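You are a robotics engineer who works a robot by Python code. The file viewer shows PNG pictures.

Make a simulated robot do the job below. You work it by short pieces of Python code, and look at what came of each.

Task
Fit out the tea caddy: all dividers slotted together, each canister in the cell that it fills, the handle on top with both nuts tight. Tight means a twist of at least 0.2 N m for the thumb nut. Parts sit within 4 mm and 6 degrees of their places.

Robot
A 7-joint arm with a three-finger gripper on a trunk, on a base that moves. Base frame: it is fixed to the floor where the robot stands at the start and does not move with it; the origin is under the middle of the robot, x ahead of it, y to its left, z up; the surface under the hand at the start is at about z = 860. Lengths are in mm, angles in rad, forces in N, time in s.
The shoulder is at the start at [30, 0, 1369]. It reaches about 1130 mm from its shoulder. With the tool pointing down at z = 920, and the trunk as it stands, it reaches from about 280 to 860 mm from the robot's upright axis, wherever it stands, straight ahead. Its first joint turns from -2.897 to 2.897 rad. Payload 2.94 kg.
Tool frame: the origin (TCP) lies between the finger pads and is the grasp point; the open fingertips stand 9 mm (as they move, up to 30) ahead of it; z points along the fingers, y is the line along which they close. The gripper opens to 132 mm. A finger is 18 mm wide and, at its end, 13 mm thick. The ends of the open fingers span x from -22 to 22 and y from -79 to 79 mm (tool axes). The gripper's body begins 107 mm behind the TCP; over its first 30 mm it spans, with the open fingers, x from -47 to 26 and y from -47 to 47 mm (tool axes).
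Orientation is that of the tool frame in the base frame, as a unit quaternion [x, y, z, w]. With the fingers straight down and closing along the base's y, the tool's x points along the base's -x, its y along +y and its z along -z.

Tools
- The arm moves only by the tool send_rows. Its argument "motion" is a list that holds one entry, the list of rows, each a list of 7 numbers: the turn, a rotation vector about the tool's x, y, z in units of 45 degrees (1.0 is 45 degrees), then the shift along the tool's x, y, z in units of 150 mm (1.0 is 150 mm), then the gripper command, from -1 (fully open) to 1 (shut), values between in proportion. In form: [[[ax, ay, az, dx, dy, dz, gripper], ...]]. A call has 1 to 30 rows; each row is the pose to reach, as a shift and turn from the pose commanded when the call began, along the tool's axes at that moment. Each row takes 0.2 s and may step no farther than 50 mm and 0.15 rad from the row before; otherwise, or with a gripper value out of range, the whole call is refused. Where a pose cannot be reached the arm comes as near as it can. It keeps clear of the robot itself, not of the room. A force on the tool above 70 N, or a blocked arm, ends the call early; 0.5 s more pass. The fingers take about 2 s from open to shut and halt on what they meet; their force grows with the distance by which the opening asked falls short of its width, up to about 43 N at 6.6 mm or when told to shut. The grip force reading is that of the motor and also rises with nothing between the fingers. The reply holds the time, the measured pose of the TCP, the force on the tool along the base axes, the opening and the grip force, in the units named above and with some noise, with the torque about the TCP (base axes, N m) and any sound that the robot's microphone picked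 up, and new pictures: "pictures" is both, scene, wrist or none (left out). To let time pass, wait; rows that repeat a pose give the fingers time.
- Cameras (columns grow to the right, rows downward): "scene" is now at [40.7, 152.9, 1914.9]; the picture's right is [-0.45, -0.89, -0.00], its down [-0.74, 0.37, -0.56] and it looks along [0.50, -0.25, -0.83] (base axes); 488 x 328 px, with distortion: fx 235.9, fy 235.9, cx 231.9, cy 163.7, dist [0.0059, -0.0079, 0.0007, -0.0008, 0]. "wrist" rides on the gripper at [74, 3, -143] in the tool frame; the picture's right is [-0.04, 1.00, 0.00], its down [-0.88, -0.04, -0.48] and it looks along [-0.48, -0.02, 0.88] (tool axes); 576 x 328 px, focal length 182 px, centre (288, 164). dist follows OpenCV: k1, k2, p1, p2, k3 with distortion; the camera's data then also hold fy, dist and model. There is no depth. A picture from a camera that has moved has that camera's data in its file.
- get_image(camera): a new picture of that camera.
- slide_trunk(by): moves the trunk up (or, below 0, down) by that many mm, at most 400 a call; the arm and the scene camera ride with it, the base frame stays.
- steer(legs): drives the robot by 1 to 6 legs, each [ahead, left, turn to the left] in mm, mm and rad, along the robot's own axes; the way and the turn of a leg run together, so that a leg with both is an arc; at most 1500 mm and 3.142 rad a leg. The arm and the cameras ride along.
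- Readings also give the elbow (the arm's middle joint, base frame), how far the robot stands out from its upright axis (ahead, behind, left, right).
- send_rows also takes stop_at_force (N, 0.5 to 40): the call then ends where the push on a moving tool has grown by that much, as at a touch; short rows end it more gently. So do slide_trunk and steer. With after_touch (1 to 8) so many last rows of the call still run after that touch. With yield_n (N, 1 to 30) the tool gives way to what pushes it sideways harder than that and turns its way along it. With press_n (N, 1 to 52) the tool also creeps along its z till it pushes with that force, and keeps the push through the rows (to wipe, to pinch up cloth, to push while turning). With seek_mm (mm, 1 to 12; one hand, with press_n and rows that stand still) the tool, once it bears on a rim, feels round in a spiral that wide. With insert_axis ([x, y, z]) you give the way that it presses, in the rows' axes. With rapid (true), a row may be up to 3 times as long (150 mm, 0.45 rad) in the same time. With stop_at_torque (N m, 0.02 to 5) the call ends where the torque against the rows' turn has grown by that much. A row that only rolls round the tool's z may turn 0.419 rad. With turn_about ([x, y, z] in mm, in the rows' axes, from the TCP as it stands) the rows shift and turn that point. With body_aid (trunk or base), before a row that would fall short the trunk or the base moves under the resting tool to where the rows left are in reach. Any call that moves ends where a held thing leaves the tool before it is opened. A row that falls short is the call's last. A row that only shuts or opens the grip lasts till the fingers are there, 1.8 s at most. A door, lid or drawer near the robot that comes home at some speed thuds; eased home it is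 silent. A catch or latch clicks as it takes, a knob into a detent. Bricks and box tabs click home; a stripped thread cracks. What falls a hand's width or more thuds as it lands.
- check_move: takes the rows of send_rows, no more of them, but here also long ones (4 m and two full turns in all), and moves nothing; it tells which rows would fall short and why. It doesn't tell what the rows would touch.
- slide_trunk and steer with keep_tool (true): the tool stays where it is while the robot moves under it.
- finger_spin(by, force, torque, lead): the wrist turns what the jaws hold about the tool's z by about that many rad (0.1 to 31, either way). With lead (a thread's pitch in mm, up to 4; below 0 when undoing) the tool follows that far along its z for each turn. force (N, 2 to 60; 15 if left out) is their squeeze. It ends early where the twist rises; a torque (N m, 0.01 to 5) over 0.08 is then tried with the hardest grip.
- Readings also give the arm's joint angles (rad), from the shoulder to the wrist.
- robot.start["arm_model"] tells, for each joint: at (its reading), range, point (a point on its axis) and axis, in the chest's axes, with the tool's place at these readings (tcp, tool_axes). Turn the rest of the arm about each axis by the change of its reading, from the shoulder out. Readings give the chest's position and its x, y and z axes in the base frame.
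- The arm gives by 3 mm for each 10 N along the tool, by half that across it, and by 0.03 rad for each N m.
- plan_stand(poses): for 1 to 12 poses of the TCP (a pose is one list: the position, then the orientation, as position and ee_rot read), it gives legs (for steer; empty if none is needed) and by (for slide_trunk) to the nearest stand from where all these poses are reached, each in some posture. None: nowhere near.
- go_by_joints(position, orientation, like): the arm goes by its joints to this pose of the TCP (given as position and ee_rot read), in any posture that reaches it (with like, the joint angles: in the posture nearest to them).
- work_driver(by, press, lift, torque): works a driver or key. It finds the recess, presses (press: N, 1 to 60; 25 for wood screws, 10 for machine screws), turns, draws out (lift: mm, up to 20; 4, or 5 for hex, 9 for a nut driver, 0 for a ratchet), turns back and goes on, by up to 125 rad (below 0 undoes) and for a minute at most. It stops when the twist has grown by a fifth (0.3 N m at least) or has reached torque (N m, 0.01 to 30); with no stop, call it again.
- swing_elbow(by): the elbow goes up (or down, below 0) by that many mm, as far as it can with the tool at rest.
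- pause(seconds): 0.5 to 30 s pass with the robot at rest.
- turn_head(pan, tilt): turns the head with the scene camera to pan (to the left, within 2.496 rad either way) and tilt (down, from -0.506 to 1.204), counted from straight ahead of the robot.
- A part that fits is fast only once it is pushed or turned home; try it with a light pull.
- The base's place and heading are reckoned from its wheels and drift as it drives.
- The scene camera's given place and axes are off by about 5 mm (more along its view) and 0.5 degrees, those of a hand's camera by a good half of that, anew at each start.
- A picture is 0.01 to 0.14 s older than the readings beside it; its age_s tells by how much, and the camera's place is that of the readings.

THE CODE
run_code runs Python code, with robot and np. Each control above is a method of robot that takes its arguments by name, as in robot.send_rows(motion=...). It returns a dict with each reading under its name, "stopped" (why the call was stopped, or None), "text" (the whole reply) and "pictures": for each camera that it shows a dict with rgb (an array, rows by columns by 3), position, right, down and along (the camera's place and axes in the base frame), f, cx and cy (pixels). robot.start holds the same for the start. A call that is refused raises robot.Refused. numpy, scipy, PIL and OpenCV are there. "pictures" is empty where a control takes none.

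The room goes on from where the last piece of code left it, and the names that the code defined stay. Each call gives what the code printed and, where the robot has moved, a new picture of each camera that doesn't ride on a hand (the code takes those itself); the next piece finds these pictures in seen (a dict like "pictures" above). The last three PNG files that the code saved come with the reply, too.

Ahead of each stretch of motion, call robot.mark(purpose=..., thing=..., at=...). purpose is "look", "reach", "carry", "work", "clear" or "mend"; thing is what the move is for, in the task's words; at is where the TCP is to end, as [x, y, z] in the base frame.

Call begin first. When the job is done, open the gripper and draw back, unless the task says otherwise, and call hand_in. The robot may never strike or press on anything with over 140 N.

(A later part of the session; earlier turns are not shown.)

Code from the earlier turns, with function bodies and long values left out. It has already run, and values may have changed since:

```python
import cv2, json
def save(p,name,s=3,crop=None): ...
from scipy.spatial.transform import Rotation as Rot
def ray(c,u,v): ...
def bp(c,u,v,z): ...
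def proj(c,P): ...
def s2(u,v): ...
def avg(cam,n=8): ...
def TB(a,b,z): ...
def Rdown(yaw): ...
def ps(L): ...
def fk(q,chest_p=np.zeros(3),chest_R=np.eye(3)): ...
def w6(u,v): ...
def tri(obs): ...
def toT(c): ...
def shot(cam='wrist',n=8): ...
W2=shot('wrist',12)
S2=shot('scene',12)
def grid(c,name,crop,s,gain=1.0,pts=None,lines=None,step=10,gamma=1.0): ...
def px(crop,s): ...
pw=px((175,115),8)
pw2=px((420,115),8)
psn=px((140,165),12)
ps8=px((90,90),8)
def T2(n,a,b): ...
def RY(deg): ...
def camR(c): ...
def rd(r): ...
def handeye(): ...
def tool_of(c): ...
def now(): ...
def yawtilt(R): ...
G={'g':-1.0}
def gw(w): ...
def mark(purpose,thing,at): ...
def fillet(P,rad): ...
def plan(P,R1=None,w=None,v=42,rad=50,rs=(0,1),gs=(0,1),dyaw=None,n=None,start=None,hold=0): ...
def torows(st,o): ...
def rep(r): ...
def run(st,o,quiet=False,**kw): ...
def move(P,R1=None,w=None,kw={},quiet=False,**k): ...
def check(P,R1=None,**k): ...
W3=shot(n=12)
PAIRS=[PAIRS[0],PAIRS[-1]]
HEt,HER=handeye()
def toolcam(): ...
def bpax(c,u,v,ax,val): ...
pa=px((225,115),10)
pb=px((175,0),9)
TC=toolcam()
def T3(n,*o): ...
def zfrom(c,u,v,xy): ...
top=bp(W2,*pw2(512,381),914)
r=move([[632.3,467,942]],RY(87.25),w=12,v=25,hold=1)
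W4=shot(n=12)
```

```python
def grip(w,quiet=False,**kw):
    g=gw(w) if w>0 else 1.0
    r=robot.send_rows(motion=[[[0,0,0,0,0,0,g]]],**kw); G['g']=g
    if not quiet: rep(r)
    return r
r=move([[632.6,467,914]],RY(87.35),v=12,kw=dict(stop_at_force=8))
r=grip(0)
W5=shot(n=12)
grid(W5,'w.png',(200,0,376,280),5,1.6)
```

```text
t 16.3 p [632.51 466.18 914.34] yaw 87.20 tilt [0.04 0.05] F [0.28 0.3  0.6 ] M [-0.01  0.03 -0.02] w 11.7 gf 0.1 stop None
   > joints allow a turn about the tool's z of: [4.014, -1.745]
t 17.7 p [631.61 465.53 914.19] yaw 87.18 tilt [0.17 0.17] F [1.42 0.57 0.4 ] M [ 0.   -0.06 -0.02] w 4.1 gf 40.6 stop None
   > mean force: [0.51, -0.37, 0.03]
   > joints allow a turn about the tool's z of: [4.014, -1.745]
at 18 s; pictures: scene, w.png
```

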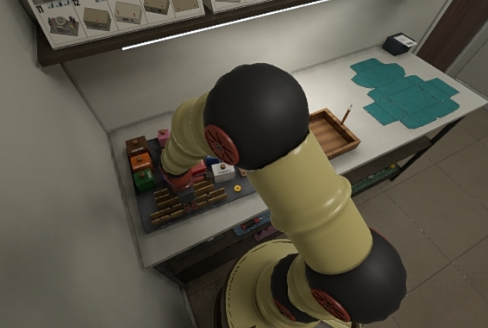

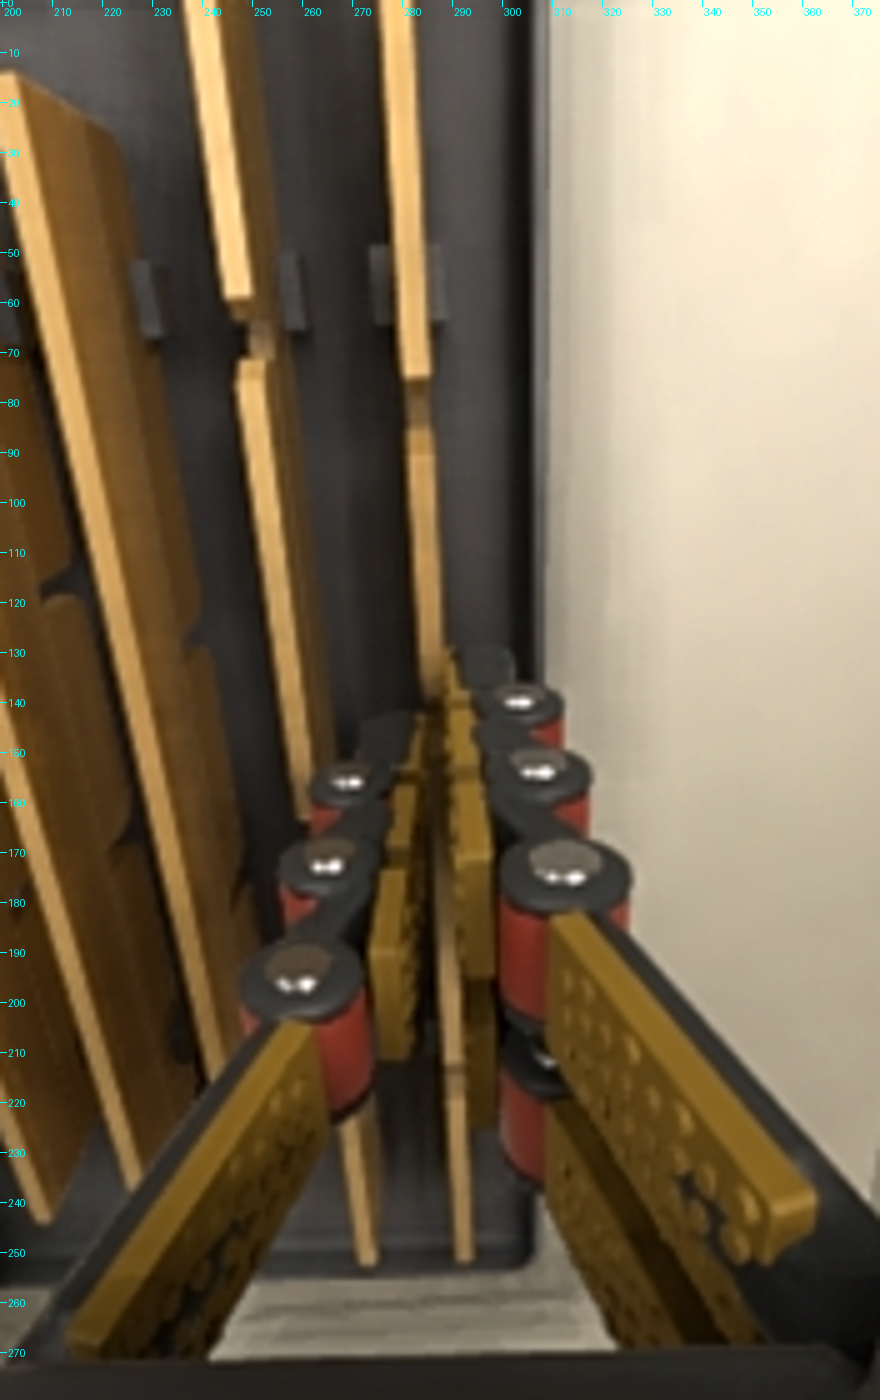

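```python
mark('carry','long divider',[679,-137,920])
r=move([[632,466,1010],[625,-40,1030],[679,-140,1020]],RY(90.5),rad=70,rs=(.15,.9),hold=1)
W6=shot(n=12); print(rd(r)[0],r['joint angles'])
grid(W6,'w.png',(0,0,576,328),3,1.2,step=50)
```

```text
t 22.7 p [ 678.93 -139.56 1019.3 ] yaw 90.45 tilt [-0.24 -0.24] F [ 0.72 -0.37  1.1 ] M [-0.04  0.   -0.03] w 4.1 gf 40.5 stop None
   > joints allow a turn about the tool's z of: [5.411, -0.524]
[ 679.17 -137.96 1017.6 ] [0.829, 0.34, 0.473, 1.354, 0.0, 0.976, -2.393]
at 23 s; pictures: scene, w.png
```

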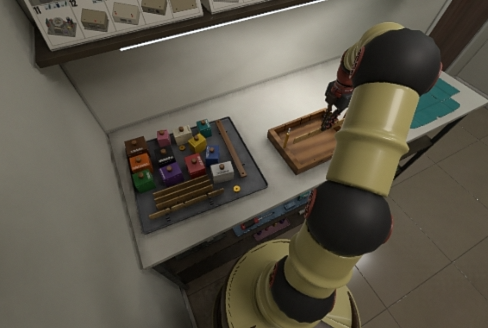

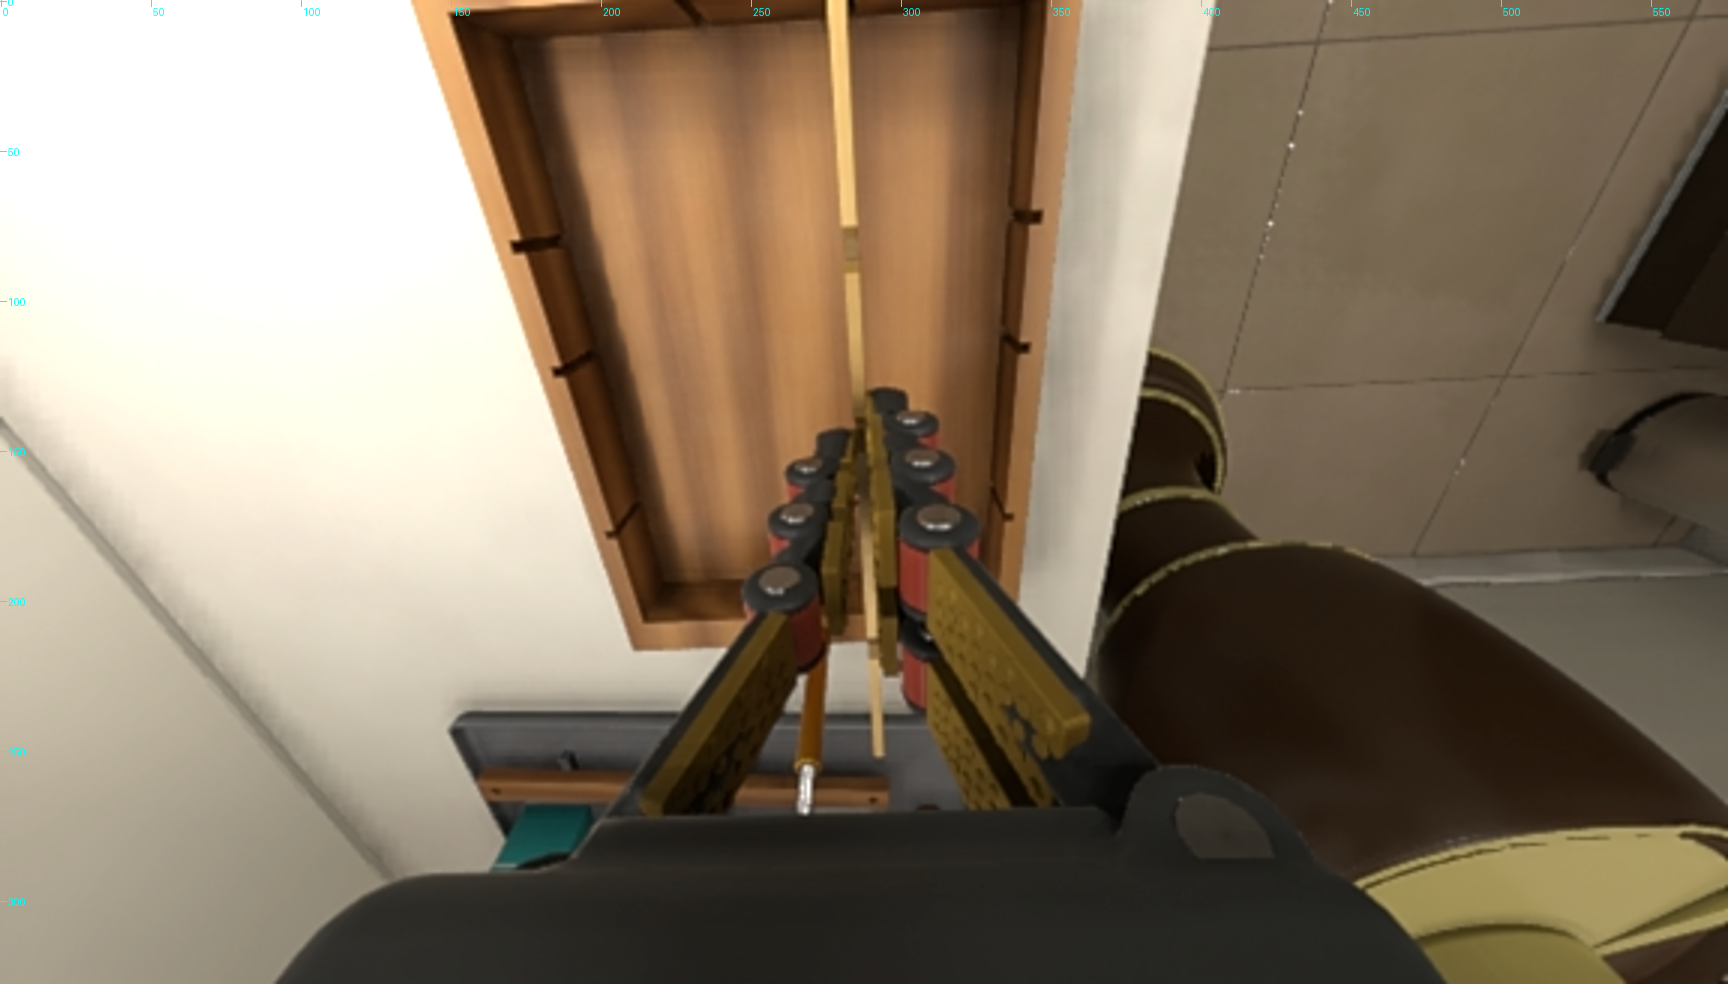

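```python
grid(W6,'w.png',(130,0,250,130),9,1.3,gamma=.8); grid(W6,'w2.png',(255,0,375,130),9,1.3,gamma=.8); grid(W6,'w3.png',(190,150,350,280),8,1.3,gamma=.8)
```

```text
at 23 s; pictures: w.png, w2.png, w3.png
```

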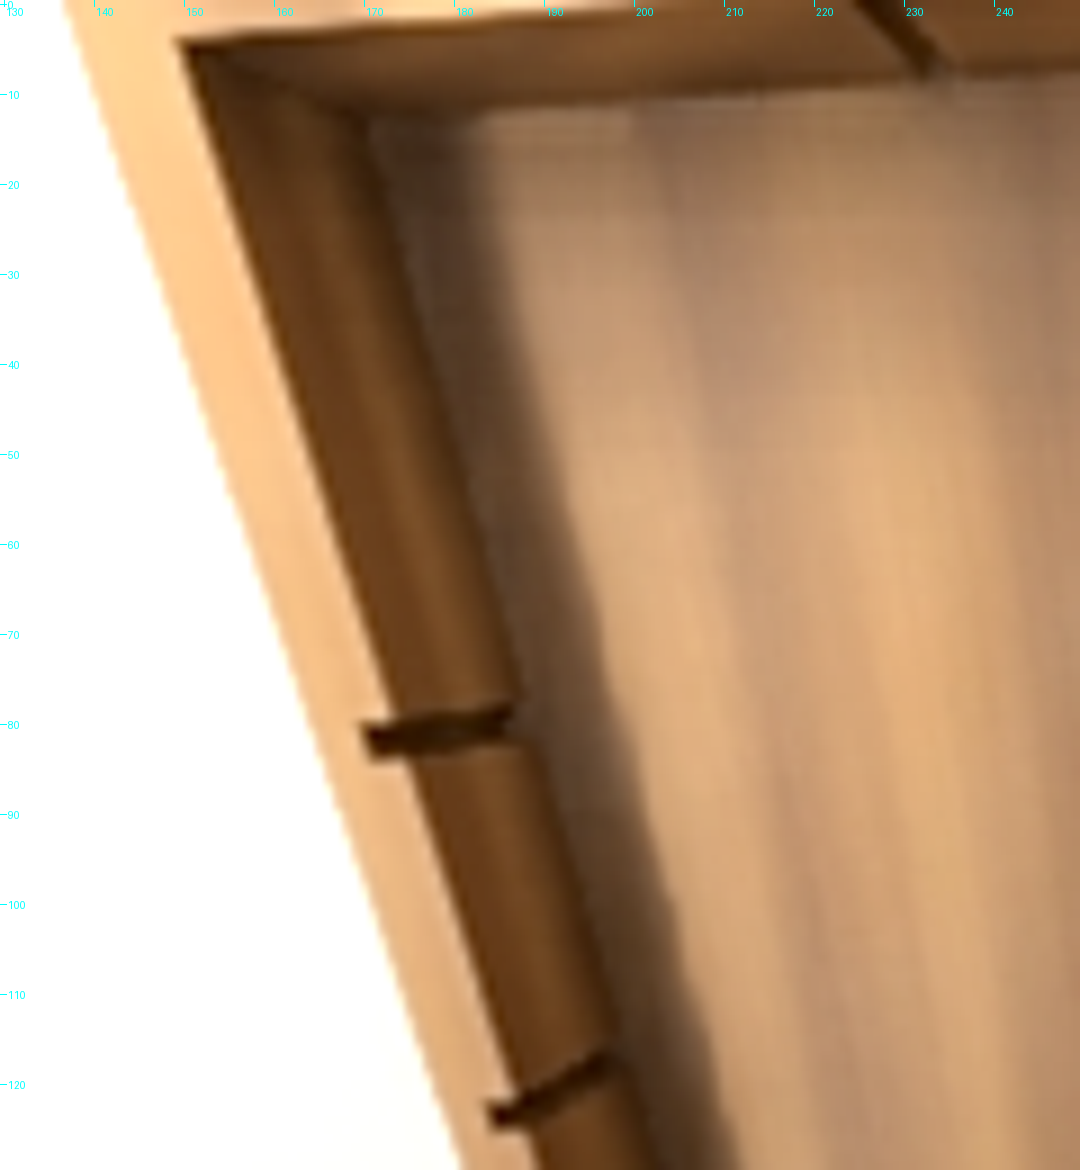

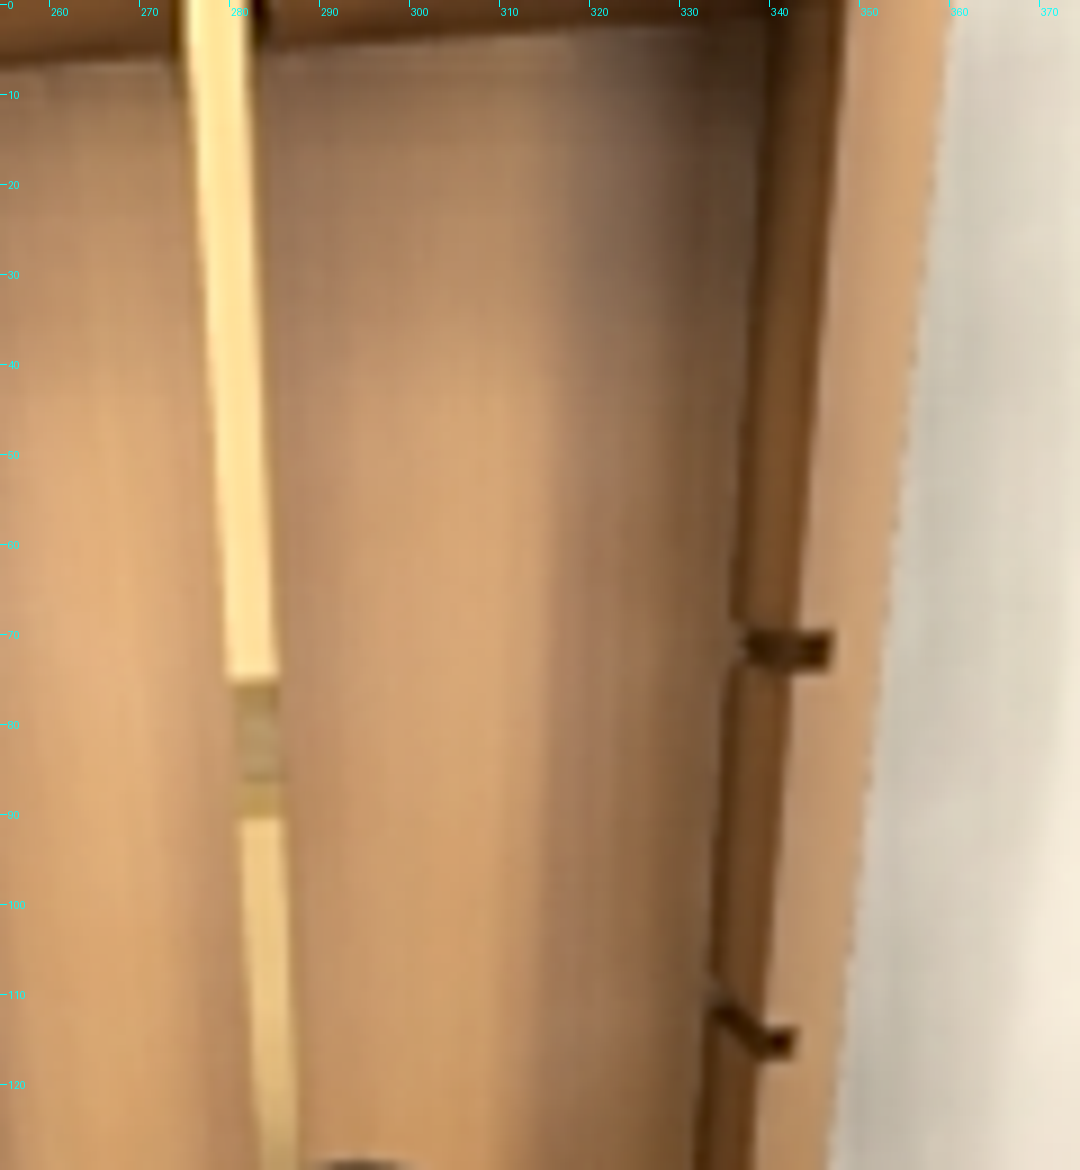

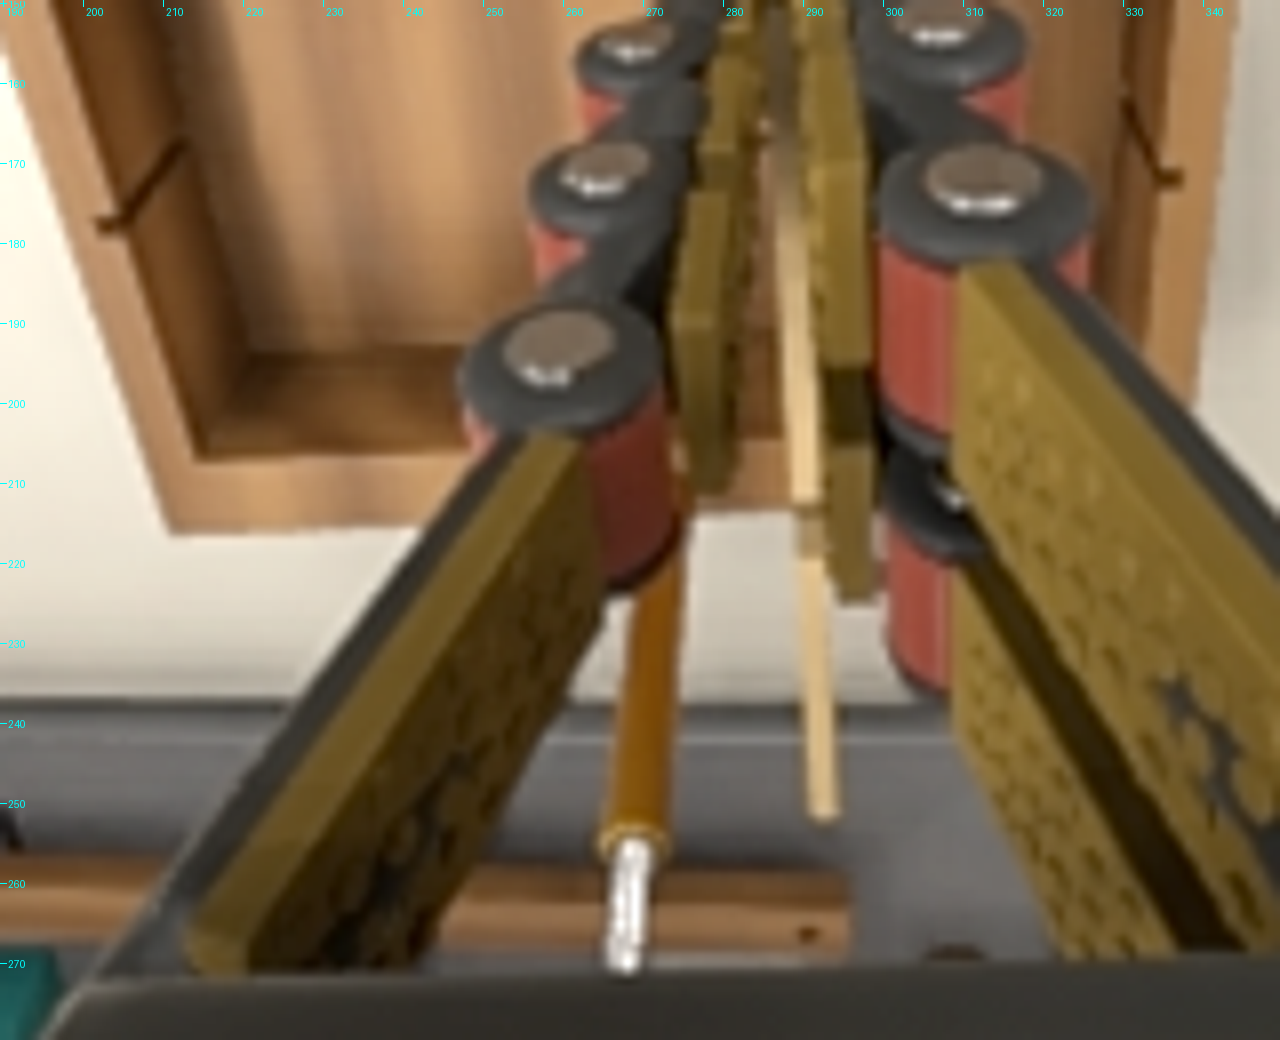

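```python
from scipy.optimize import least_squares
from scipy.ndimage import map_coordinates
def pmask(polys):
    m=np.zeros((328,576),np.uint8)
    for p in polys: cv2.fillPoly(m,[np.array(p,np.int32)],1)
    return m
M_closed=pmask([[(267,139),(287,125),(305,125),(316,137),(321,151),(329,168),(329,182),(392,252),(422,260),(442,285),(492,328),(83,328),(128,288),(188,281),(243,195),(252,172),(257,153)],[(271,0),(286,0),(291,130),(279,135)]])
M_open=pmask([[(217,150),(220,175),(205,193),(195,212),(167,240),(190,280),(200,270),(365,266),(385,250),(356,176),(361,130),(384,130),(410,140),(440,157),(485,185),(485,225),(445,290),(490,328),(85,328),(135,285),(108,222),(147,186),(172,163),(195,154)]])
def edgepts(c,A,B,n=14,rng=3.0,mask=None,minc=8,pol=0,img=None,lim=(.05,.95),tang=(-1.5,-.75,0,.75,1.5)):
    """edge points near the projection of segment AB; pol>0: brighter to the +normal side"""
    im=c['rgb'].astype(float) if img is None else img
    if im.ndim==2: im=im[...,None]
    ts=np.linspace(*lim,n); P=np.outer(1-ts,A)+np.outer(ts,B); ok=((P-c['position'])@c['along'])>20
    uv=proj(c,P); uv2=proj(c,P+(np.array(B)-A)*.01); out=[]; s=np.arange(-rng-1,rng+1.01,.125); H,Wd=im.shape[:2]
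    for k in range(n):
        if not ok[k]: continue
        t=uv2[k]-uv[k]; t/=np.linalg.norm(t); nn=np.array([-t[1],t[0]])
        q=uv[k]+s[:,None,None]*nn+np.array(tang)[None,:,None]*t
        if q[...,0].min()<0 or q[...,0].max()>Wd-1 or q[...,1].min()<0 or q[...,1].max()>H-1: continue
        if mask is not None and mask[q[...,1].round().astype(int),q[...,0].round().astype(int)].any(): continue
        x0=max(int(q[...,0].min())-5,0);y0=max(int(q[...,1].min())-5,0);sub=im[y0:int(q[...,1].max())+7,x0:int(q[...,0].max())+7]
        pr=np.stack([map_coordinates(sub[...,ch],[q[...,1]-y0,q[...,0]-x0],order=3,mode='nearest').mean(1) for ch in range(im.shape[2])],1)
        g=(pr[8:]-pr[:-8]); sc=s[4:-4]
        gm=np.linalg.norm(g,axis=1) if pol==0 else np.maximum(pol*g.sum(1)/np.sqrt(im.shape[2]),0)
        i=int(np.argmax(gm))
        if gm[i]<minc or i<2 or i>len(gm)-3: continue
        lo=i;hi=i
        while lo>0 and gm[lo-1]>.5*gm[i]: lo-=1
        while hi<len(gm)-1 and gm[hi+1]>.5*gm[i]: hi+=1
        w=gm[lo:hi+1]-.5*gm[i]; out.append(uv[k]+nn*(w@sc[lo:hi+1])/w.sum())
    return np.array(out).reshape(-1,2)
def linedist(c,A,B,uv):
    n=np.cross(np.array(A)-c['position'],np.array(B)-c['position']); l=np.array([n@c['right'],n@c['down'],n@c['along']]); l/=np.hypot(l[0],l[1])
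    return l[0]*(uv[:,0]-c['cx'])+l[1]*(uv[:,1]-c['cy'])+l[2]*c['f']
def adj(c,m,e=None):
    R=camR(c); p=c['position']+R@m[3:6]; R=R@Rot.from_rotvec(np.radians(m[:3])).as_matrix()
    if e is not None: R=Rot.from_rotvec(np.radians(e[:3])).as_matrix()@R; p=p+e[3:]
    d=dict(c); d.update(position=p,right=R[:,0],down=R[:,1],along=R[:,2]); return d
TR=dict(ca=713.,cb=-136.,phi=-0.8,hu=103.,hv=139.,ou=115.,ov=160.,zr=915.,zf=877.,zt=867.,gu0=-34.,gu1=25.,gv0=-67.,gv1=-14.,gv2=74.,gd=6.)
def tp(T,u,v,z):
    f=np.radians(T['phi']); return np.array([T['ca']+u*np.cos(f)-v*np.sin(f),T['cb']+u*np.sin(f)+v*np.cos(f),z])
def tinv(T,P):
    f=np.radians(T['phi']); d=np.array(P[:2])-[T['ca'],T['cb']]; return np.r_[d[0]*np.cos(f)+d[1]*np.sin(f),-d[0]*np.sin(f)+d[1]*np.cos(f),P[2]]
def tedges(T):
    E={}
    for nm,a,b,z in (('i',T['hu'],T['hv'],T['zr']),('o',T['ou'],T['ov'],T['zr']),('f',T['hu'],T['hv'],T['zf']),('t',T['ou'],T['ov'],T['zt'])):
        E[nm+'F']=(tp(T,-a,-b,z),tp(T,-a,b,z));E[nm+'B']=(tp(T,a,-b,z),tp(T,a,b,z));E[nm+'R']=(tp(T,-a,-b,z),tp(T,a,-b,z));E[nm+'L']=(tp(T,-a,b,z),tp(T,a,b,z))
    return E
def tnotch(T):
    N={}
    for i in range(3):
        N['F%d'%i]=tp(T,-T['hu']-T['gd']/2,T['gv%d'%i],T['zr']);N['B%d'%i]=tp(T,T['hu']+T['gd']/2,T['gv%d'%i],T['zr'])
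    for i in range(2):
        N['R%d'%i]=tp(T,T['gu%d'%i],-T['hv']-T['gd']/2,T['zr']);N['L%d'%i]=tp(T,T['gu%d'%i],T['hv']+T['gd']/2,T['zr'])
    return N
def showtray(c,T,name,crop,s,extra=[]):
    L=[proj(c,np.linspace(A,B,2)) for k,(A,B) in tedges(T).items() if k[0] in 'io']
    for k,P in tnotch(T).items():
        q=tinv(T,P); du,dv=(T['gd']/2,2.6) if k[0] in 'FB' else (2.6,T['gd']/2)
        L.append(proj(c,[tp(T,q[0]+i*du,q[1]+j*dv,q[2]) for i,j in ((-1,-1),(1,-1),(1,1),(-1,1),(-1,-1))]))
    grid(c,name,crop,s,1.2,gamma=.8,lines=L+extra,step=20)
qa=px((130,0),9);qb=px((255,0),9);qc=px((190,150),8)
for n,uv in dict(iBR=qa(177,40),B0=qa(383,741),B1=qa(505,1115),F0=qb(815,651),F1=qb(778,1043),B2=qc(112,225),F2=qc(1168,178),iBL=qc(195,462),oBL=qc(170,533)).items(): print(n,bp(W6,*uv,915))
showtray(W6,TR,'w.png',(120,0,380,240),5); showtray(W2,TR,'w2.png',(175,115,360,230),7)
```

```text
iBR [ 818.65 -274.46  915.  ]
B0 [ 820.   -200.09  915.  ]
B1 [ 819.1  -147.68  915.  ]
F0 [ 606.47 -203.74  915.  ]
F1 [ 605.94 -150.96  915.  ]
B2 [817.26 -58.76 915.  ]
F2 [605.23 -61.71 915.  ]
iBL [814.89   3.9  915.  ]
oBL [825.46  24.78 915.  ]
at 23 s; pictures: w.png, w2.png
```

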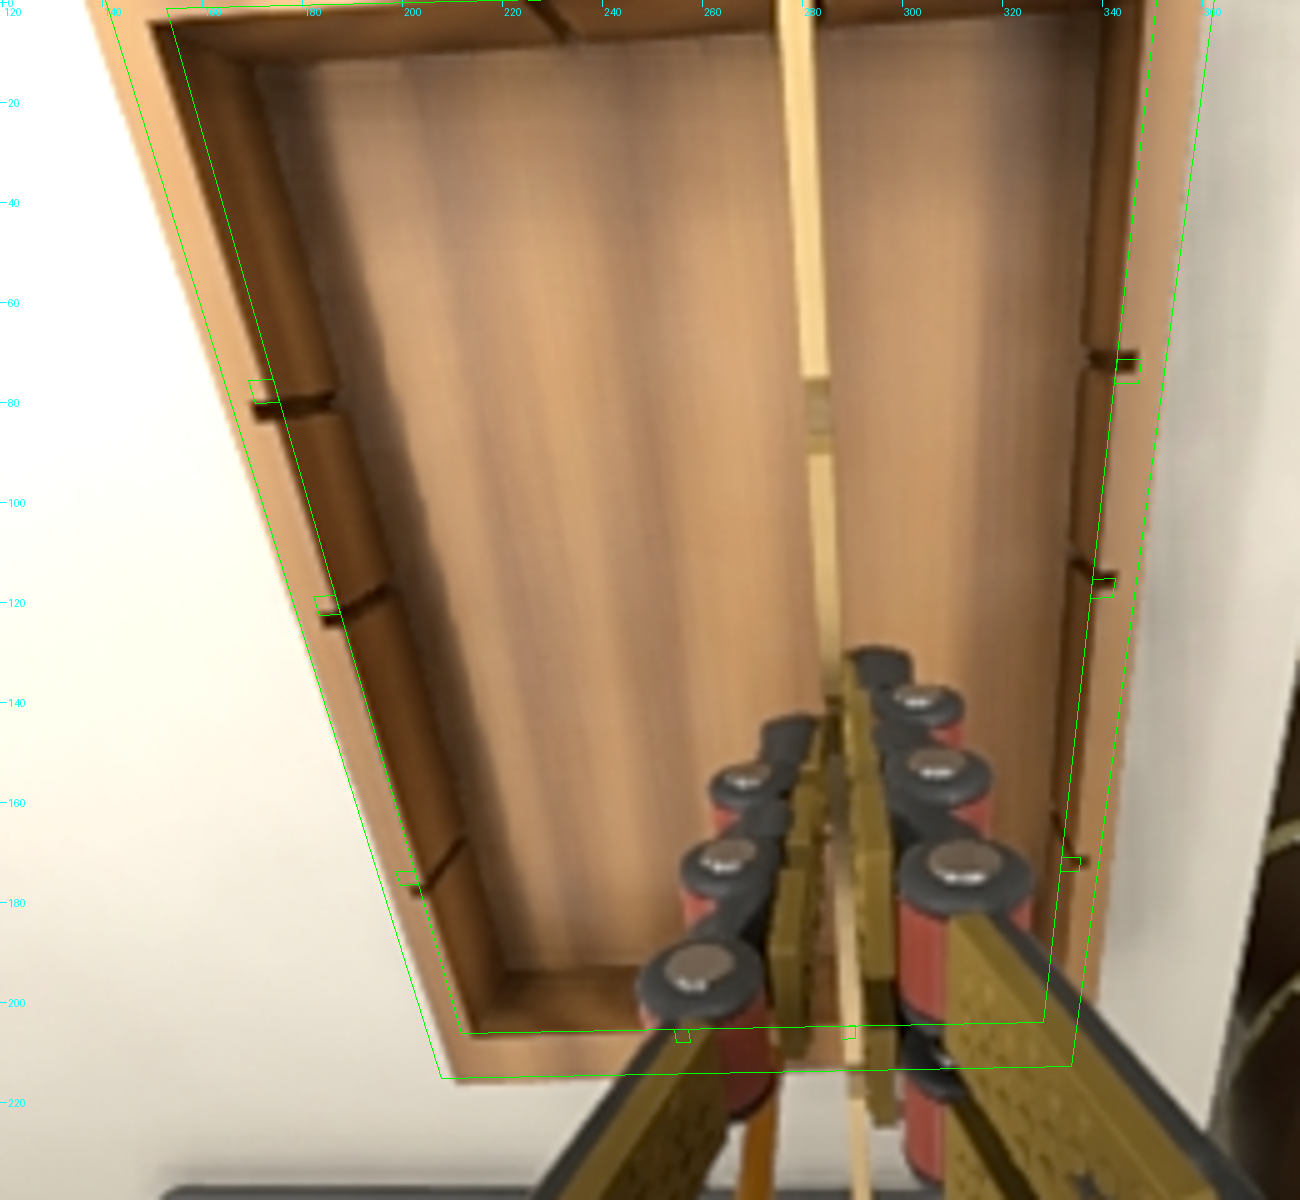

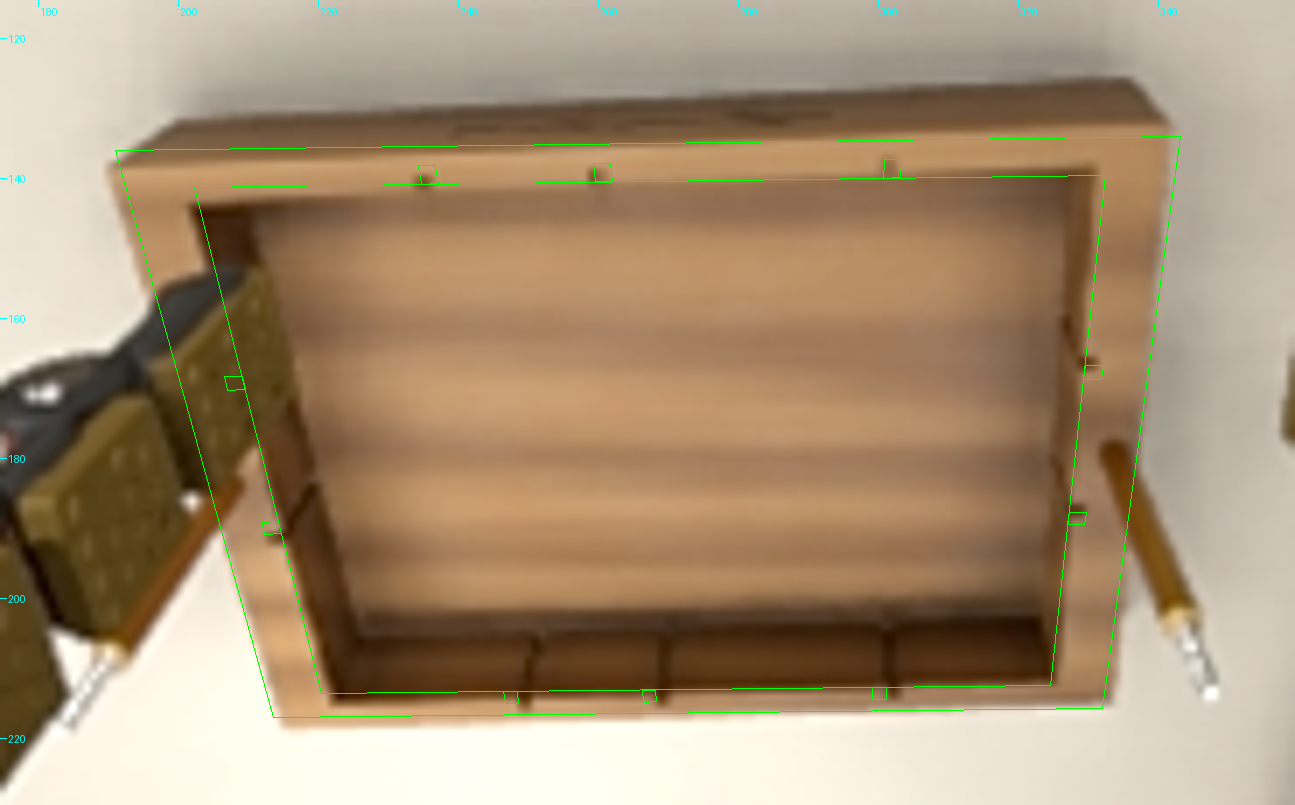

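```python
TR['phi']=0.8
p5=px((200,0),5)
VIEWS={'W2':W2,'W3':W3,'W4':W4,'W5':W5,'W6':W6}
TV={'W2':dict(mask=M_open,edges='iF iB iR iL oF oB oR oL fB fR fL tF'.split(),notch=dict(F2=pw(1015,188),F1=pw(682,202),F0=pw(484,208),L0=pw(1243,414),L1=pw(1230,583),R1=pw(316,614),B0=pw(601,806),B1=pw(757,801),B2=pw(1022,793))),
    'W6':dict(mask=M_closed,edges='iF iB iR iL oF oB oL fB fR fL fF'.split(),notch=dict(B0=qa(384,739),B1=qa(505,1116),F0=qb(814,651),F1=qb(778,1043),B2=qc(112,226),F2=qc(1170,178)))}
TRK={'S1r':{'W2':pw2(510,381),'W3':pb(524,322),'W4':p5(77,113)},
     'S3l':{'W2':pw2(1143,541),'W3':pa(24,840),'W4':p5(80,1134),'W5':p5(43,1223)},
     'L2l':{'W3':pa(502,940),'W4':p5(371,1180),'W5':p5(368,1264)},
     'L2s':{'W2':pw2(620,290),'W3':pb(770,568),'W4':p5(269,300),'W5':p5(237,296)},
     'L1s':{'W2':pw2(713,210),'W3':pb(966,660),'W4':p5(415,371)},
     'postL':{'W2':pw(1349,706),'W6':qc(633,842)}}
MOUNT=np.zeros(6); EV={k:np.zeros(6) for k in VIEWS}
def cam(k): return adj(VIEWS[k],MOUNT,EV[k])
def bundle(sp=.4,sr=.05,iters=(4,2.5,1.5)):
    global MOUNT,TR,EV,XP
    keys=list(TR); vk=list(VIEWS); tk=list(TRK)
    for k in vk: EV.setdefault(k,np.zeros(6))
    for rng in iters:
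        XP={k:tri([(cam(v),*uv) for v,uv in o.items()])[0] for k,o in TRK.items()}
        OB={v:{e:edgepts(cam(v),*tedges(TR)[e],n=22,rng=rng,mask=d['mask']) for e in d['edges']} for v,d in TV.items()}
        def unpack(x):
            T=dict(zip(keys,x[:len(keys)])); i=len(keys); m=x[i:i+6]; i+=6; E={k:x[i+6*j:i+6*j+6] for j,k in enumerate(vk)}; i+=6*len(vk)
            return T,m,E,{k:x[i+3*j:i+3*j+3] for j,k in enumerate(tk)}
        def f(x,det=False):
            T,m,E,X=unpack(x); C={k:adj(VIEWS[k],m,E[k]) for k in vk}; res={}; ED=tedges(T); N=tnotch(T)
            for v,d in TV.items():
                for e,uv in OB[v].items():
                    if len(uv): res[v+e]=linedist(C[v],*ED[e],uv)/(.45 if e[0] in 'io' else .9)
                for e,uv in d['notch'].items(): res[v+e]=(proj(C[v],N[e])[0]-uv)/.25
            for k,o in TRK.items():
                for v,uv in o.items(): res[k+v]=(proj(C[v],X[k])[0]-uv)/.35
            res['m']=m/np.array([.35,.35,.35,2.5,2.5,3]); res['gd']=np.array([(T['gd']-6)/.7])
            for k in vk: res['e'+k]=E[k]/np.array([sr]*3+[sp]*3)
            return res if det else np.concatenate(list(res.values()))
        x0=np.r_[[TR[k] for k in keys],MOUNT,np.concatenate([EV[k] for k in vk]),np.concatenate([XP[k] for k in tk])]
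        s=least_squares(f,x0,loss='soft_l1',f_scale=1.0); TR,MOUNT,EV,XP=unpack(s.x)
    sd=np.sqrt(np.diag(np.linalg.inv(s.jac.T@s.jac)))
    print({k:round(float(v),2) for k,v in TR.items()}); print('sd',sd[:len(keys)]); print('mount',MOUNT,sd[len(keys):len(keys)+6]); print(EV); print(XP)
    return f(s.x,True)
res=bundle()
print({k:(len(v),round(float(np.median(v)),1),round(float(np.std(v)),1)) for k,v in res.items()})
showtray(cam('W6'),TR,'w.png',(120,0,380,240),5); showtray(cam('W2'),TR,'w2.png',(175,115,360,230),7)
```

```text
{'ca': 712.85, 'cb': -137.56, 'phi': 0.93, 'hu': 103.24, 'hv': 138.18, 'ou': 114.94, 'ov': 160.07, 'zr': 917.86, 'zf': 879.0, 'zt': 870.85, 'gu0': -34.82, 'gu1': 23.85, 'gv0': -64.24, 'gv1': -11.97, 'gv2': 76.22, 'gd': 4.69}
sd [0.63 0.9  0.13 0.61 0.78 0.68 0.89 3.23 3.35 3.64 0.72 0.56 0.44 0.28 0.56 0.33]
mount [ 0.   -0.2  -0.09  0.29  0.41  0.11] [0.08 0.11 0.12 0.67 1.72 2.65]
{'W2': array([-0.  , -0.01, -0.01,  0.01, -0.  ,  0.04]), 'W3': array([-0.01, -0.01,  0.01,  0.2 , -0.19,  0.  ]), 'W4': array([-0.  ,  0.02, -0.  , -1.1 , -0.19,  0.  ]), 'W5': array([ 0.01, -0.01, -0.  ,  0.23,  0.6 , -0.02]), 'W6': array([-0.  ,  0.  ,  0.01, -0.01,  0.01, -0.03])}
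{'S1r': array([680.17, 358.52, 907.42]), 'S3l': array([739.69, 574.65, 909.76]), 'L2l': array([666.43, 614.7 , 896.3 ]), 'L2s': array([656.05, 385.84, 899.09]), 'L1s': array([631.55, 399.27, 898.8 ]), 'postL': array([ 710.75,   13.86, 1003.51])}
{'W2iF': (20, 0.1, 0.3), 'W2iB': (22, -0.1, 0.4), 'W2iR': (11, -0.1, 0.1), 'W2iL': (22, -0.0, 0.6), 'W2oF': (22, -0.0, 0.2), 'W2oB': (22, -0.1, 0.3), 'W2oR': (10, -0.1, 0.1), 'W2oL': (20, -0.0, 0.9), 'W2fB': (11, -0.0, 0.2), 'W2fR': (11, 0.3, 0.2), 'W2fL': (16, -0.3, 0.3), 'W2tF': (22, -0.0, 0.2), 'W2F2': (2, 0.3, 0.2), 'W2F1': (2, 0.0, 0.1), 'W2F0': (2, 1.0, 0.1), 'W2L0': (2, 0.2, 0.2), 'W2L1': (2, 0.2, 0.4), 'W2R1': (2, 0.2, 0.0), 'W2B0': (2, -0.5, 0.2), 'W2B1': (2, -0.5, 0.2), 'W2B2': (2, -0.6, 0.3), 'W6iF': (19, -0.0, 0.8), 'W6iB': (22, 0.1, 0.8), 'W6iL': (3, 0.2, 0.2), 'W6oF': (17, 0.0, 0.3), 'W6oB': (21, 0.0, 0.1), 'W6oL': (2, 0.1, 0.1), 'W6fB': (20, -0.1, 0.3), 'W6fR': (17, -0.0, 0.2), 'W6fL': (4, 0.2, 0.3), 'W6fF': (17, 0.1, 0.2), 'W6B0': (2, -0.5, 0.5), 'W6B1': (2, -0.3, 0.1), 'W6F0': (2, -0.3, 0.3), 'W6F1': (2, 0.2, 0.2), 'W6B2': (2, -0.7, 0.6), 'W6F2': (2, 0.6, 0.3), 'S1rW2': (2, 0.1, 0.1), 'S1rW3': (2, 0.0, 0.2), 'S1rW4': (2, -0.0, 0.2), 'S3lW2': (2, -0.0, 0.0), 'S3lW3': (2, 0.1, 0.1), 'S3lW4': (2, -0.2, 0.0), 'S3lW5': (2, 0.1, 0.0), 'L2lW3': (2, 0.1, 0.2), 'L2lW4': (2, 0.3, 0.0), 'L2lW5': (2, -0.3, 0.1), 'L2sW2': (2, 0.2, 0.2), 'L2sW3': (2, -0.7, 0.4), 'L2sW4': (2, 0.2, 0.3), 'L2sW5': (2, 0.3, 0.4), 'L1sW2': (2, -0.1, 0.3), 'L1sW3': (2, -0.1, 0.2), 'L1sW4': (2, -0.0, 0.1), 'postLW2': (2, 0.5, 0.2), 'postLW6': (2, -0.0, 0.3), 'm': (6, 0.0, 0.3), 'gd': (1, -1.9, 0.0), 'eW2': (6, -0.0, 0.1), 'eW3': (6, -0.1, 0.3), 'eW4': (6, -0.1, 1.0), 'eW5': (6, 0.1, 0.6), 'eW6': (6, -0.0, 0.1)}
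at 23 s; pictures: w.png, w2.png
```

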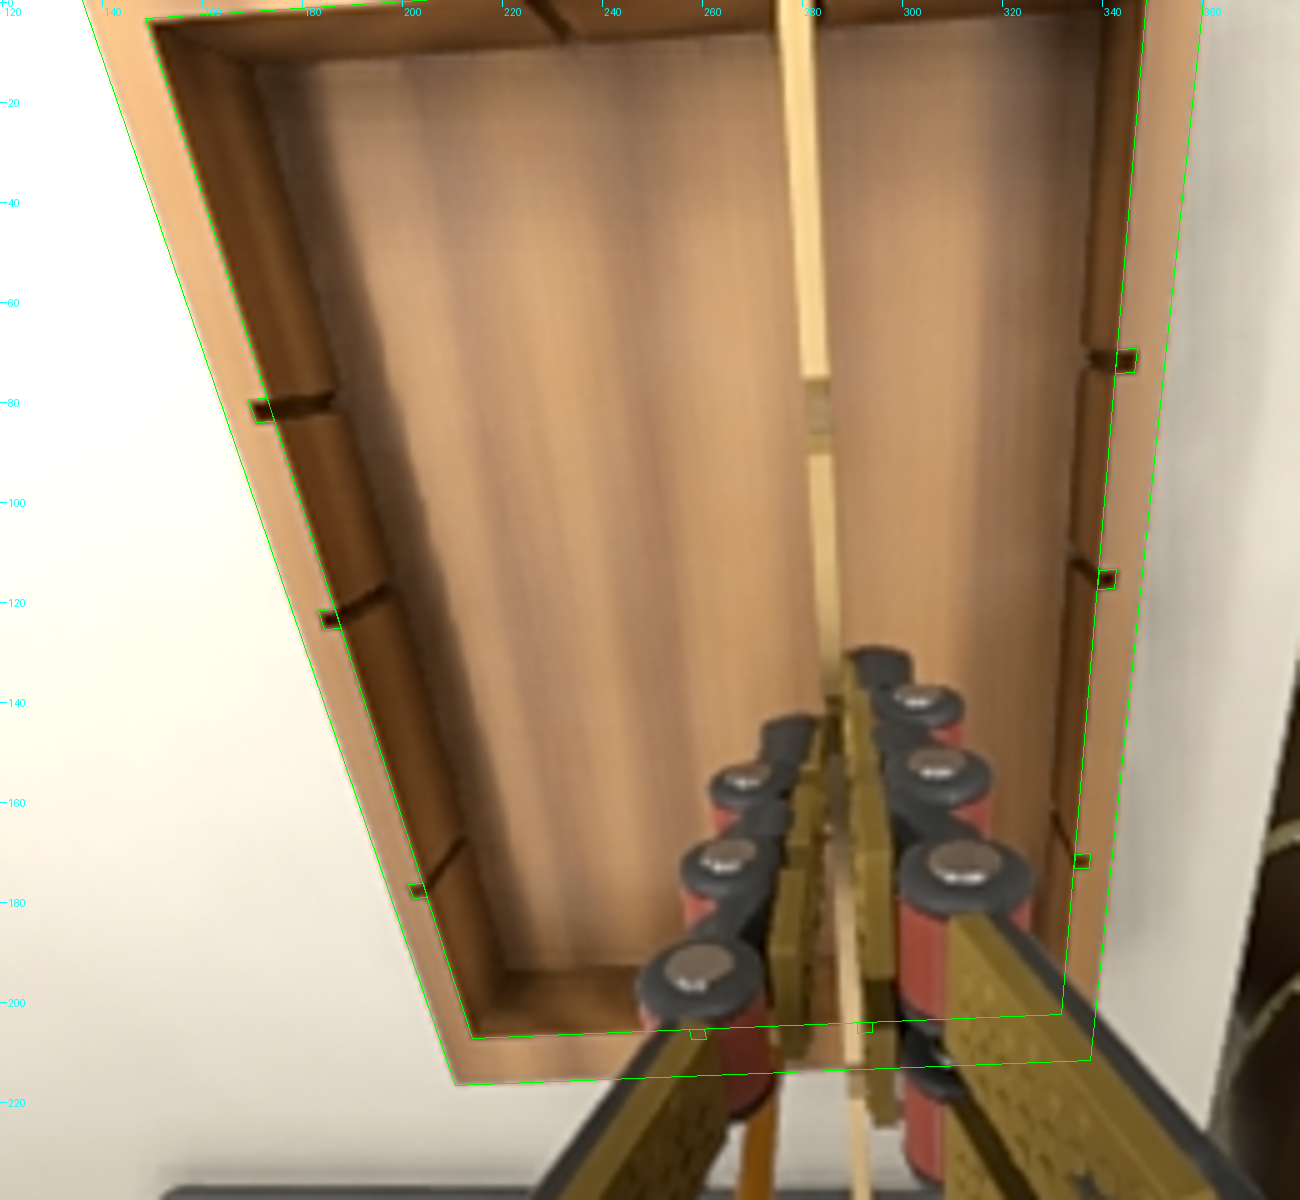

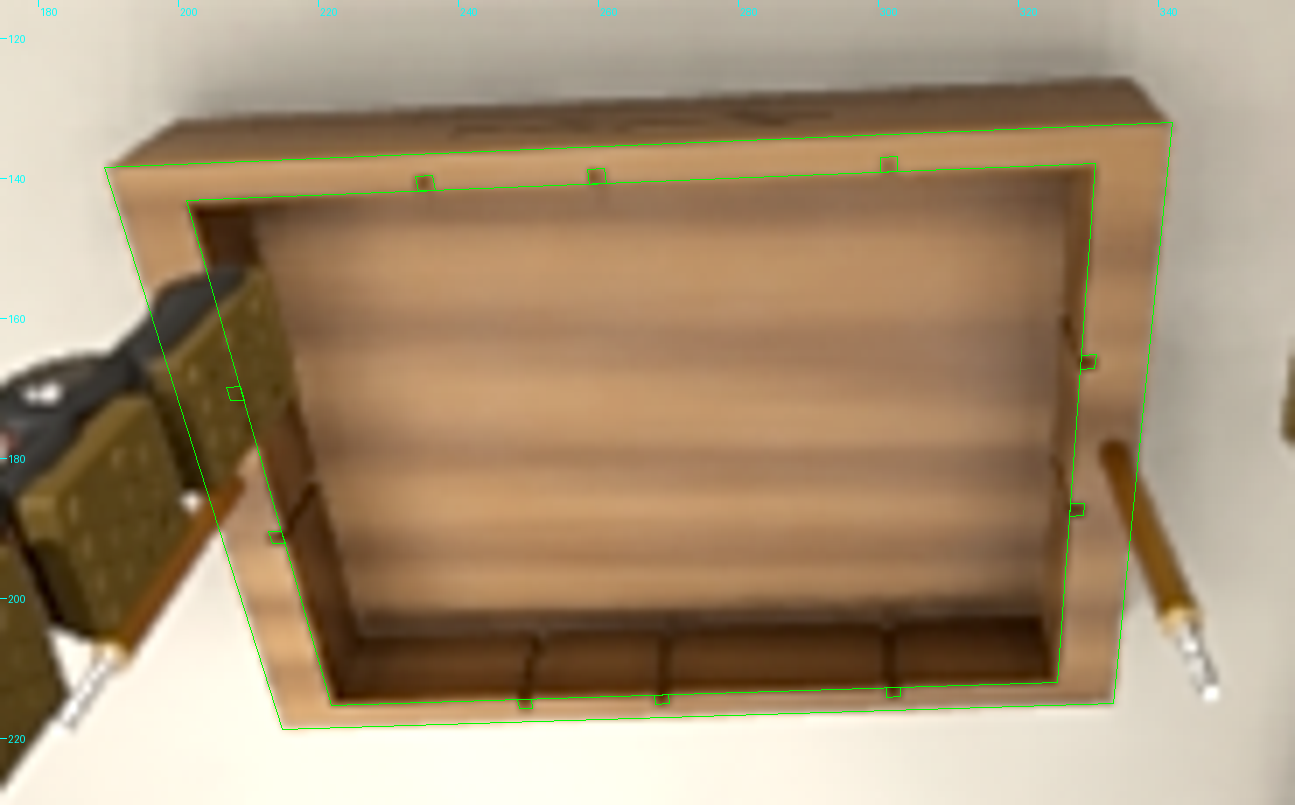

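```python
def ccam(c): return adj(c,MOUNT)
def intool(c):
    p,R=tool_of(c); k=ccam(c); d=dict(k); d['position']=R.T@(k['position']-p)
    for n in ('right','down','along'): d[n]=R.T@k[n]
    return d
def divline(c,zt,rows,y0=-1.,th=4.5):
    k=intool(c); pts=[]
    for x0,x1 in rows:
        E=[edgepts(k,np.array([x0,y0+s*th/2,zt]),np.array([x1,y0+s*th/2,zt]),n=8,rng=1.9,minc=6,lim=(0,1)) for s in (-1,1)]
        Q=[np.array([bpax(k,u,v,2,zt) for u,v in e]) for e in E]
        if min(len(q) for q in Q)>1: pts.append([np.mean([q[:,0].mean() for q in Q]),np.mean([np.median(q[:,1]) for q in Q]),np.median(Q[1][:,1])-np.median(Q[0][:,1])])
    pts=np.array(pts); return np.polyfit(pts[:,0],pts[:,1],1),pts
for zt in (11,15):
    co,pts=divline(W6,zt,[(105,90),(90,75),(55,30),(-95,-115),(-115,-135)]); print(zt,co*[57.3,1],pts)
    k=intool(W6); print([bpax(k,*uv,2,zt) for uv in (qb(252,679),qb(262,817),qc(808,503),qc(823,822))])
```

```text
11 [-0.33 -1.17] [[  97.5    -1.72    3.99]
 [  82.5    -1.64    3.93]
 [  42.5    -1.46    3.78]
 [-104.98   -0.49    4.21]
 [-124.98   -0.51    4.09]]
[array([67.13, -1.57, 11.  ]), array([56.17, -1.31, 11.  ]), array([-72.59,  -0.48,  11.  ]), array([-142.01,   -0.53,   11.  ])]
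15 [-0.34 -1.28] [[  97.5    -1.84    4.1 ]
 [  82.5    -1.76    4.  ]
 [  42.5    -1.57    3.87]
 [-104.99   -0.61    4.31]
 [-124.98   -0.57    4.17]]
[array([66.97, -1.69, 15.  ]), array([55.73, -1.43, 15.  ]), array([-76.36,  -0.58,  15.  ]), array([-147.57,   -0.62,   15.  ])]
at 23 s; pictures: none, as the robot has not moved
```

```python
def lum(c): return c['rgb'].astype(float)@[.4,.45,.15]
def notchpt(c,T,key,mask,span=7.):
    P=tnotch(T)[key]; q=tinv(T,P); s=np.arange(-span,span+.01,.1)
    pts=np.array([tp(T,q[0],q[1]+t,q[2]) if key[0] in 'FB' else tp(T,q[0]+t,q[1],q[2]) for t in s]); uv=proj(c,pts)
    if uv.min()<1 or uv[:,0].max()>574 or uv[:,1].max()>326 or mask[uv[:,1].round().astype(int),uv[:,0].round().astype(int)].any(): return None
    pr=map_coordinates(lum(c),[uv[:,1],uv[:,0]],order=3); base=np.linspace(pr[:10].mean(),pr[-10:].mean(),len(s)); d=base-pr
    if d.max()<15: return None
    w=np.maximum(d-.4*d.max(),0); return (w@uv)/w.sum()
def fit_tray(c,edges,notches,mask,T0=None,free=('ca','cb','phi','dz'),verbose=True):
    k=ccam(c); T0=dict(TR if T0 is None else T0); x=np.zeros(4)
    def mk(x):
        T=dict(T0); T['ca']+=x[0];T['cb']+=x[1];T['phi']+=x[2]
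        for z in ('zr','zf','zt'): T[z]+=x[3]
        return T
    for rng in (3.5,2,1.5):
        T=mk(x); OB={e:edgepts(k,*tedges(T)[e],n=24,rng=rng,mask=mask) for e in edges}; NB={e:notchpt(k,T,e,mask) for e in notches}
        def f(x,det=False):
            T=mk(x); ED=tedges(T); N=tnotch(T); res={}
            for e,uv in OB.items():
                if len(uv): res[e]=linedist(k,*ED[e],uv)/(.45 if e[0] in 'io' else .9)
            for e,uv in NB.items():
                if uv is not None:
                    q=tinv(T,N[e]); A,B=(tp(T,q[0]-5,q[1],q[2]),tp(T,q[0]+5,q[1],q[2])) if e[0] in 'FB' else (tp(T,q[0],q[1]-5,q[2]),tp(T,q[0],q[1]+5,q[2]))
                    res[e]=linedist(k,A,B,uv[None])/.12
            res['p']=x/np.array([10,10,3,3 if 'dz' in free else .01])
            return res if det else np.concatenate(list(res.values()))
        x=least_squares(f,x,loss='soft_l1').x
    T=mk(x)
    if verbose: print('tray',{k_:round(float(T[k_]),2) for k_ in ('ca','cb','phi','zr')},{k_:(len(v),round(float(np.median(v)),1)) for k_,v in f(x,True).items()})
    return T
T6=fit_tray(W6,'iF iB iL oF oB oL fR'.split(),'F0 F1 F2 B0 B1 B2'.split(),M_closed)
def div_target(T,u,v,psi0,xc,co,z):
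    psi=psi0+T['phi']+np.degrees(np.arctan(co[0])); R=RY(psi); p=tp(T,u,v,z)-R@np.array([xc,np.polyval(co,xc),0]); return p,R
co,pts=divline(W6,12.5,[(105,90),(90,75),(55,30),(-95,-115),(-115,-135)])
xc=61.5+TR['gv0']
p,R=div_target(T6,TR['gu0'],0,90,xc,co,967); print(p,yawtilt(R))
r=move([p],R,v=20,hold=2)
W7=shot(n=12); print(rd(r)[0])
T7=fit_tray(W7,'iF iB iL oF oB oL'.split(),'F0 F1 F2 B0 B1 B2'.split(),M_closed)
co,pts=divline(W7,12.5,[(105,90),(90,75),(55,30),(-95,-115),(-115,-135)]); print(co*[57.3,1])
p,R=div_target(T7,TR['gu0'],0,90,xc,co,967); print(p,yawtilt(R))
showtray(ccam(W7),T7,'w.png',(90,0,400,280),5)
```

```text
tray {'ca': 712.9, 'cb': -137.55, 'phi': 0.91, 'zr': 917.88} {'iF': (21, -0.1), 'iB': (24, 0.1), 'iL': (3, 0.2), 'oF': (19, -0.1), 'oB': (23, 0.0), 'oL': (2, 0.1), 'fR': (19, 0.0), 'F0': (1, -0.1), 'F1': (1, 0.6), 'F2': (1, 0.1), 'B0': (1, -1.6), 'B1': (1, 0.0), 'B2': (1, 0.3), 'p': (4, 0.0)}
[ 676.91 -140.86  967.  ] (np.float64(90.58024995384197), array([0., 0.]))
t 23.9 p [ 679.49 -138.57  965.29] yaw 90.36 tilt [-0.11  0.16] F [-0.01 -0.72  0.3 ] M [0.01 0.01 0.01] w 4.1 gf 40.8 stop None
   > mean force: [0.02, 0.12, -0.16]
   > joints allow a turn about the tool's z of: [5.411, -0.524]
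[ 677.94 -140.08  967.1 ]
tray {'ca': 715.75, 'cb': -135.21, 'phi': 0.84, 'zr': 915.85} {'iF': (18, 0.1), 'iB': (24, 0.1), 'iL': (2, 0.3), 'oF': (16, -0.1), 'oB': (22, 0.1), 'oL': (1, 0.0), 'F0': (1, 1.0), 'F1': (1, 0.3), 'B0': (1, -1.4), 'B1': (1, -0.9), 'B2': (1, 0.7), 'p': (4, 0.1)}
[-0.33 -1.22]
[ 679.76 -138.47  967.  ] (np.float64(90.50705470091914), array([0., 0.]))
at 24 s; pictures: scene, w.png
```

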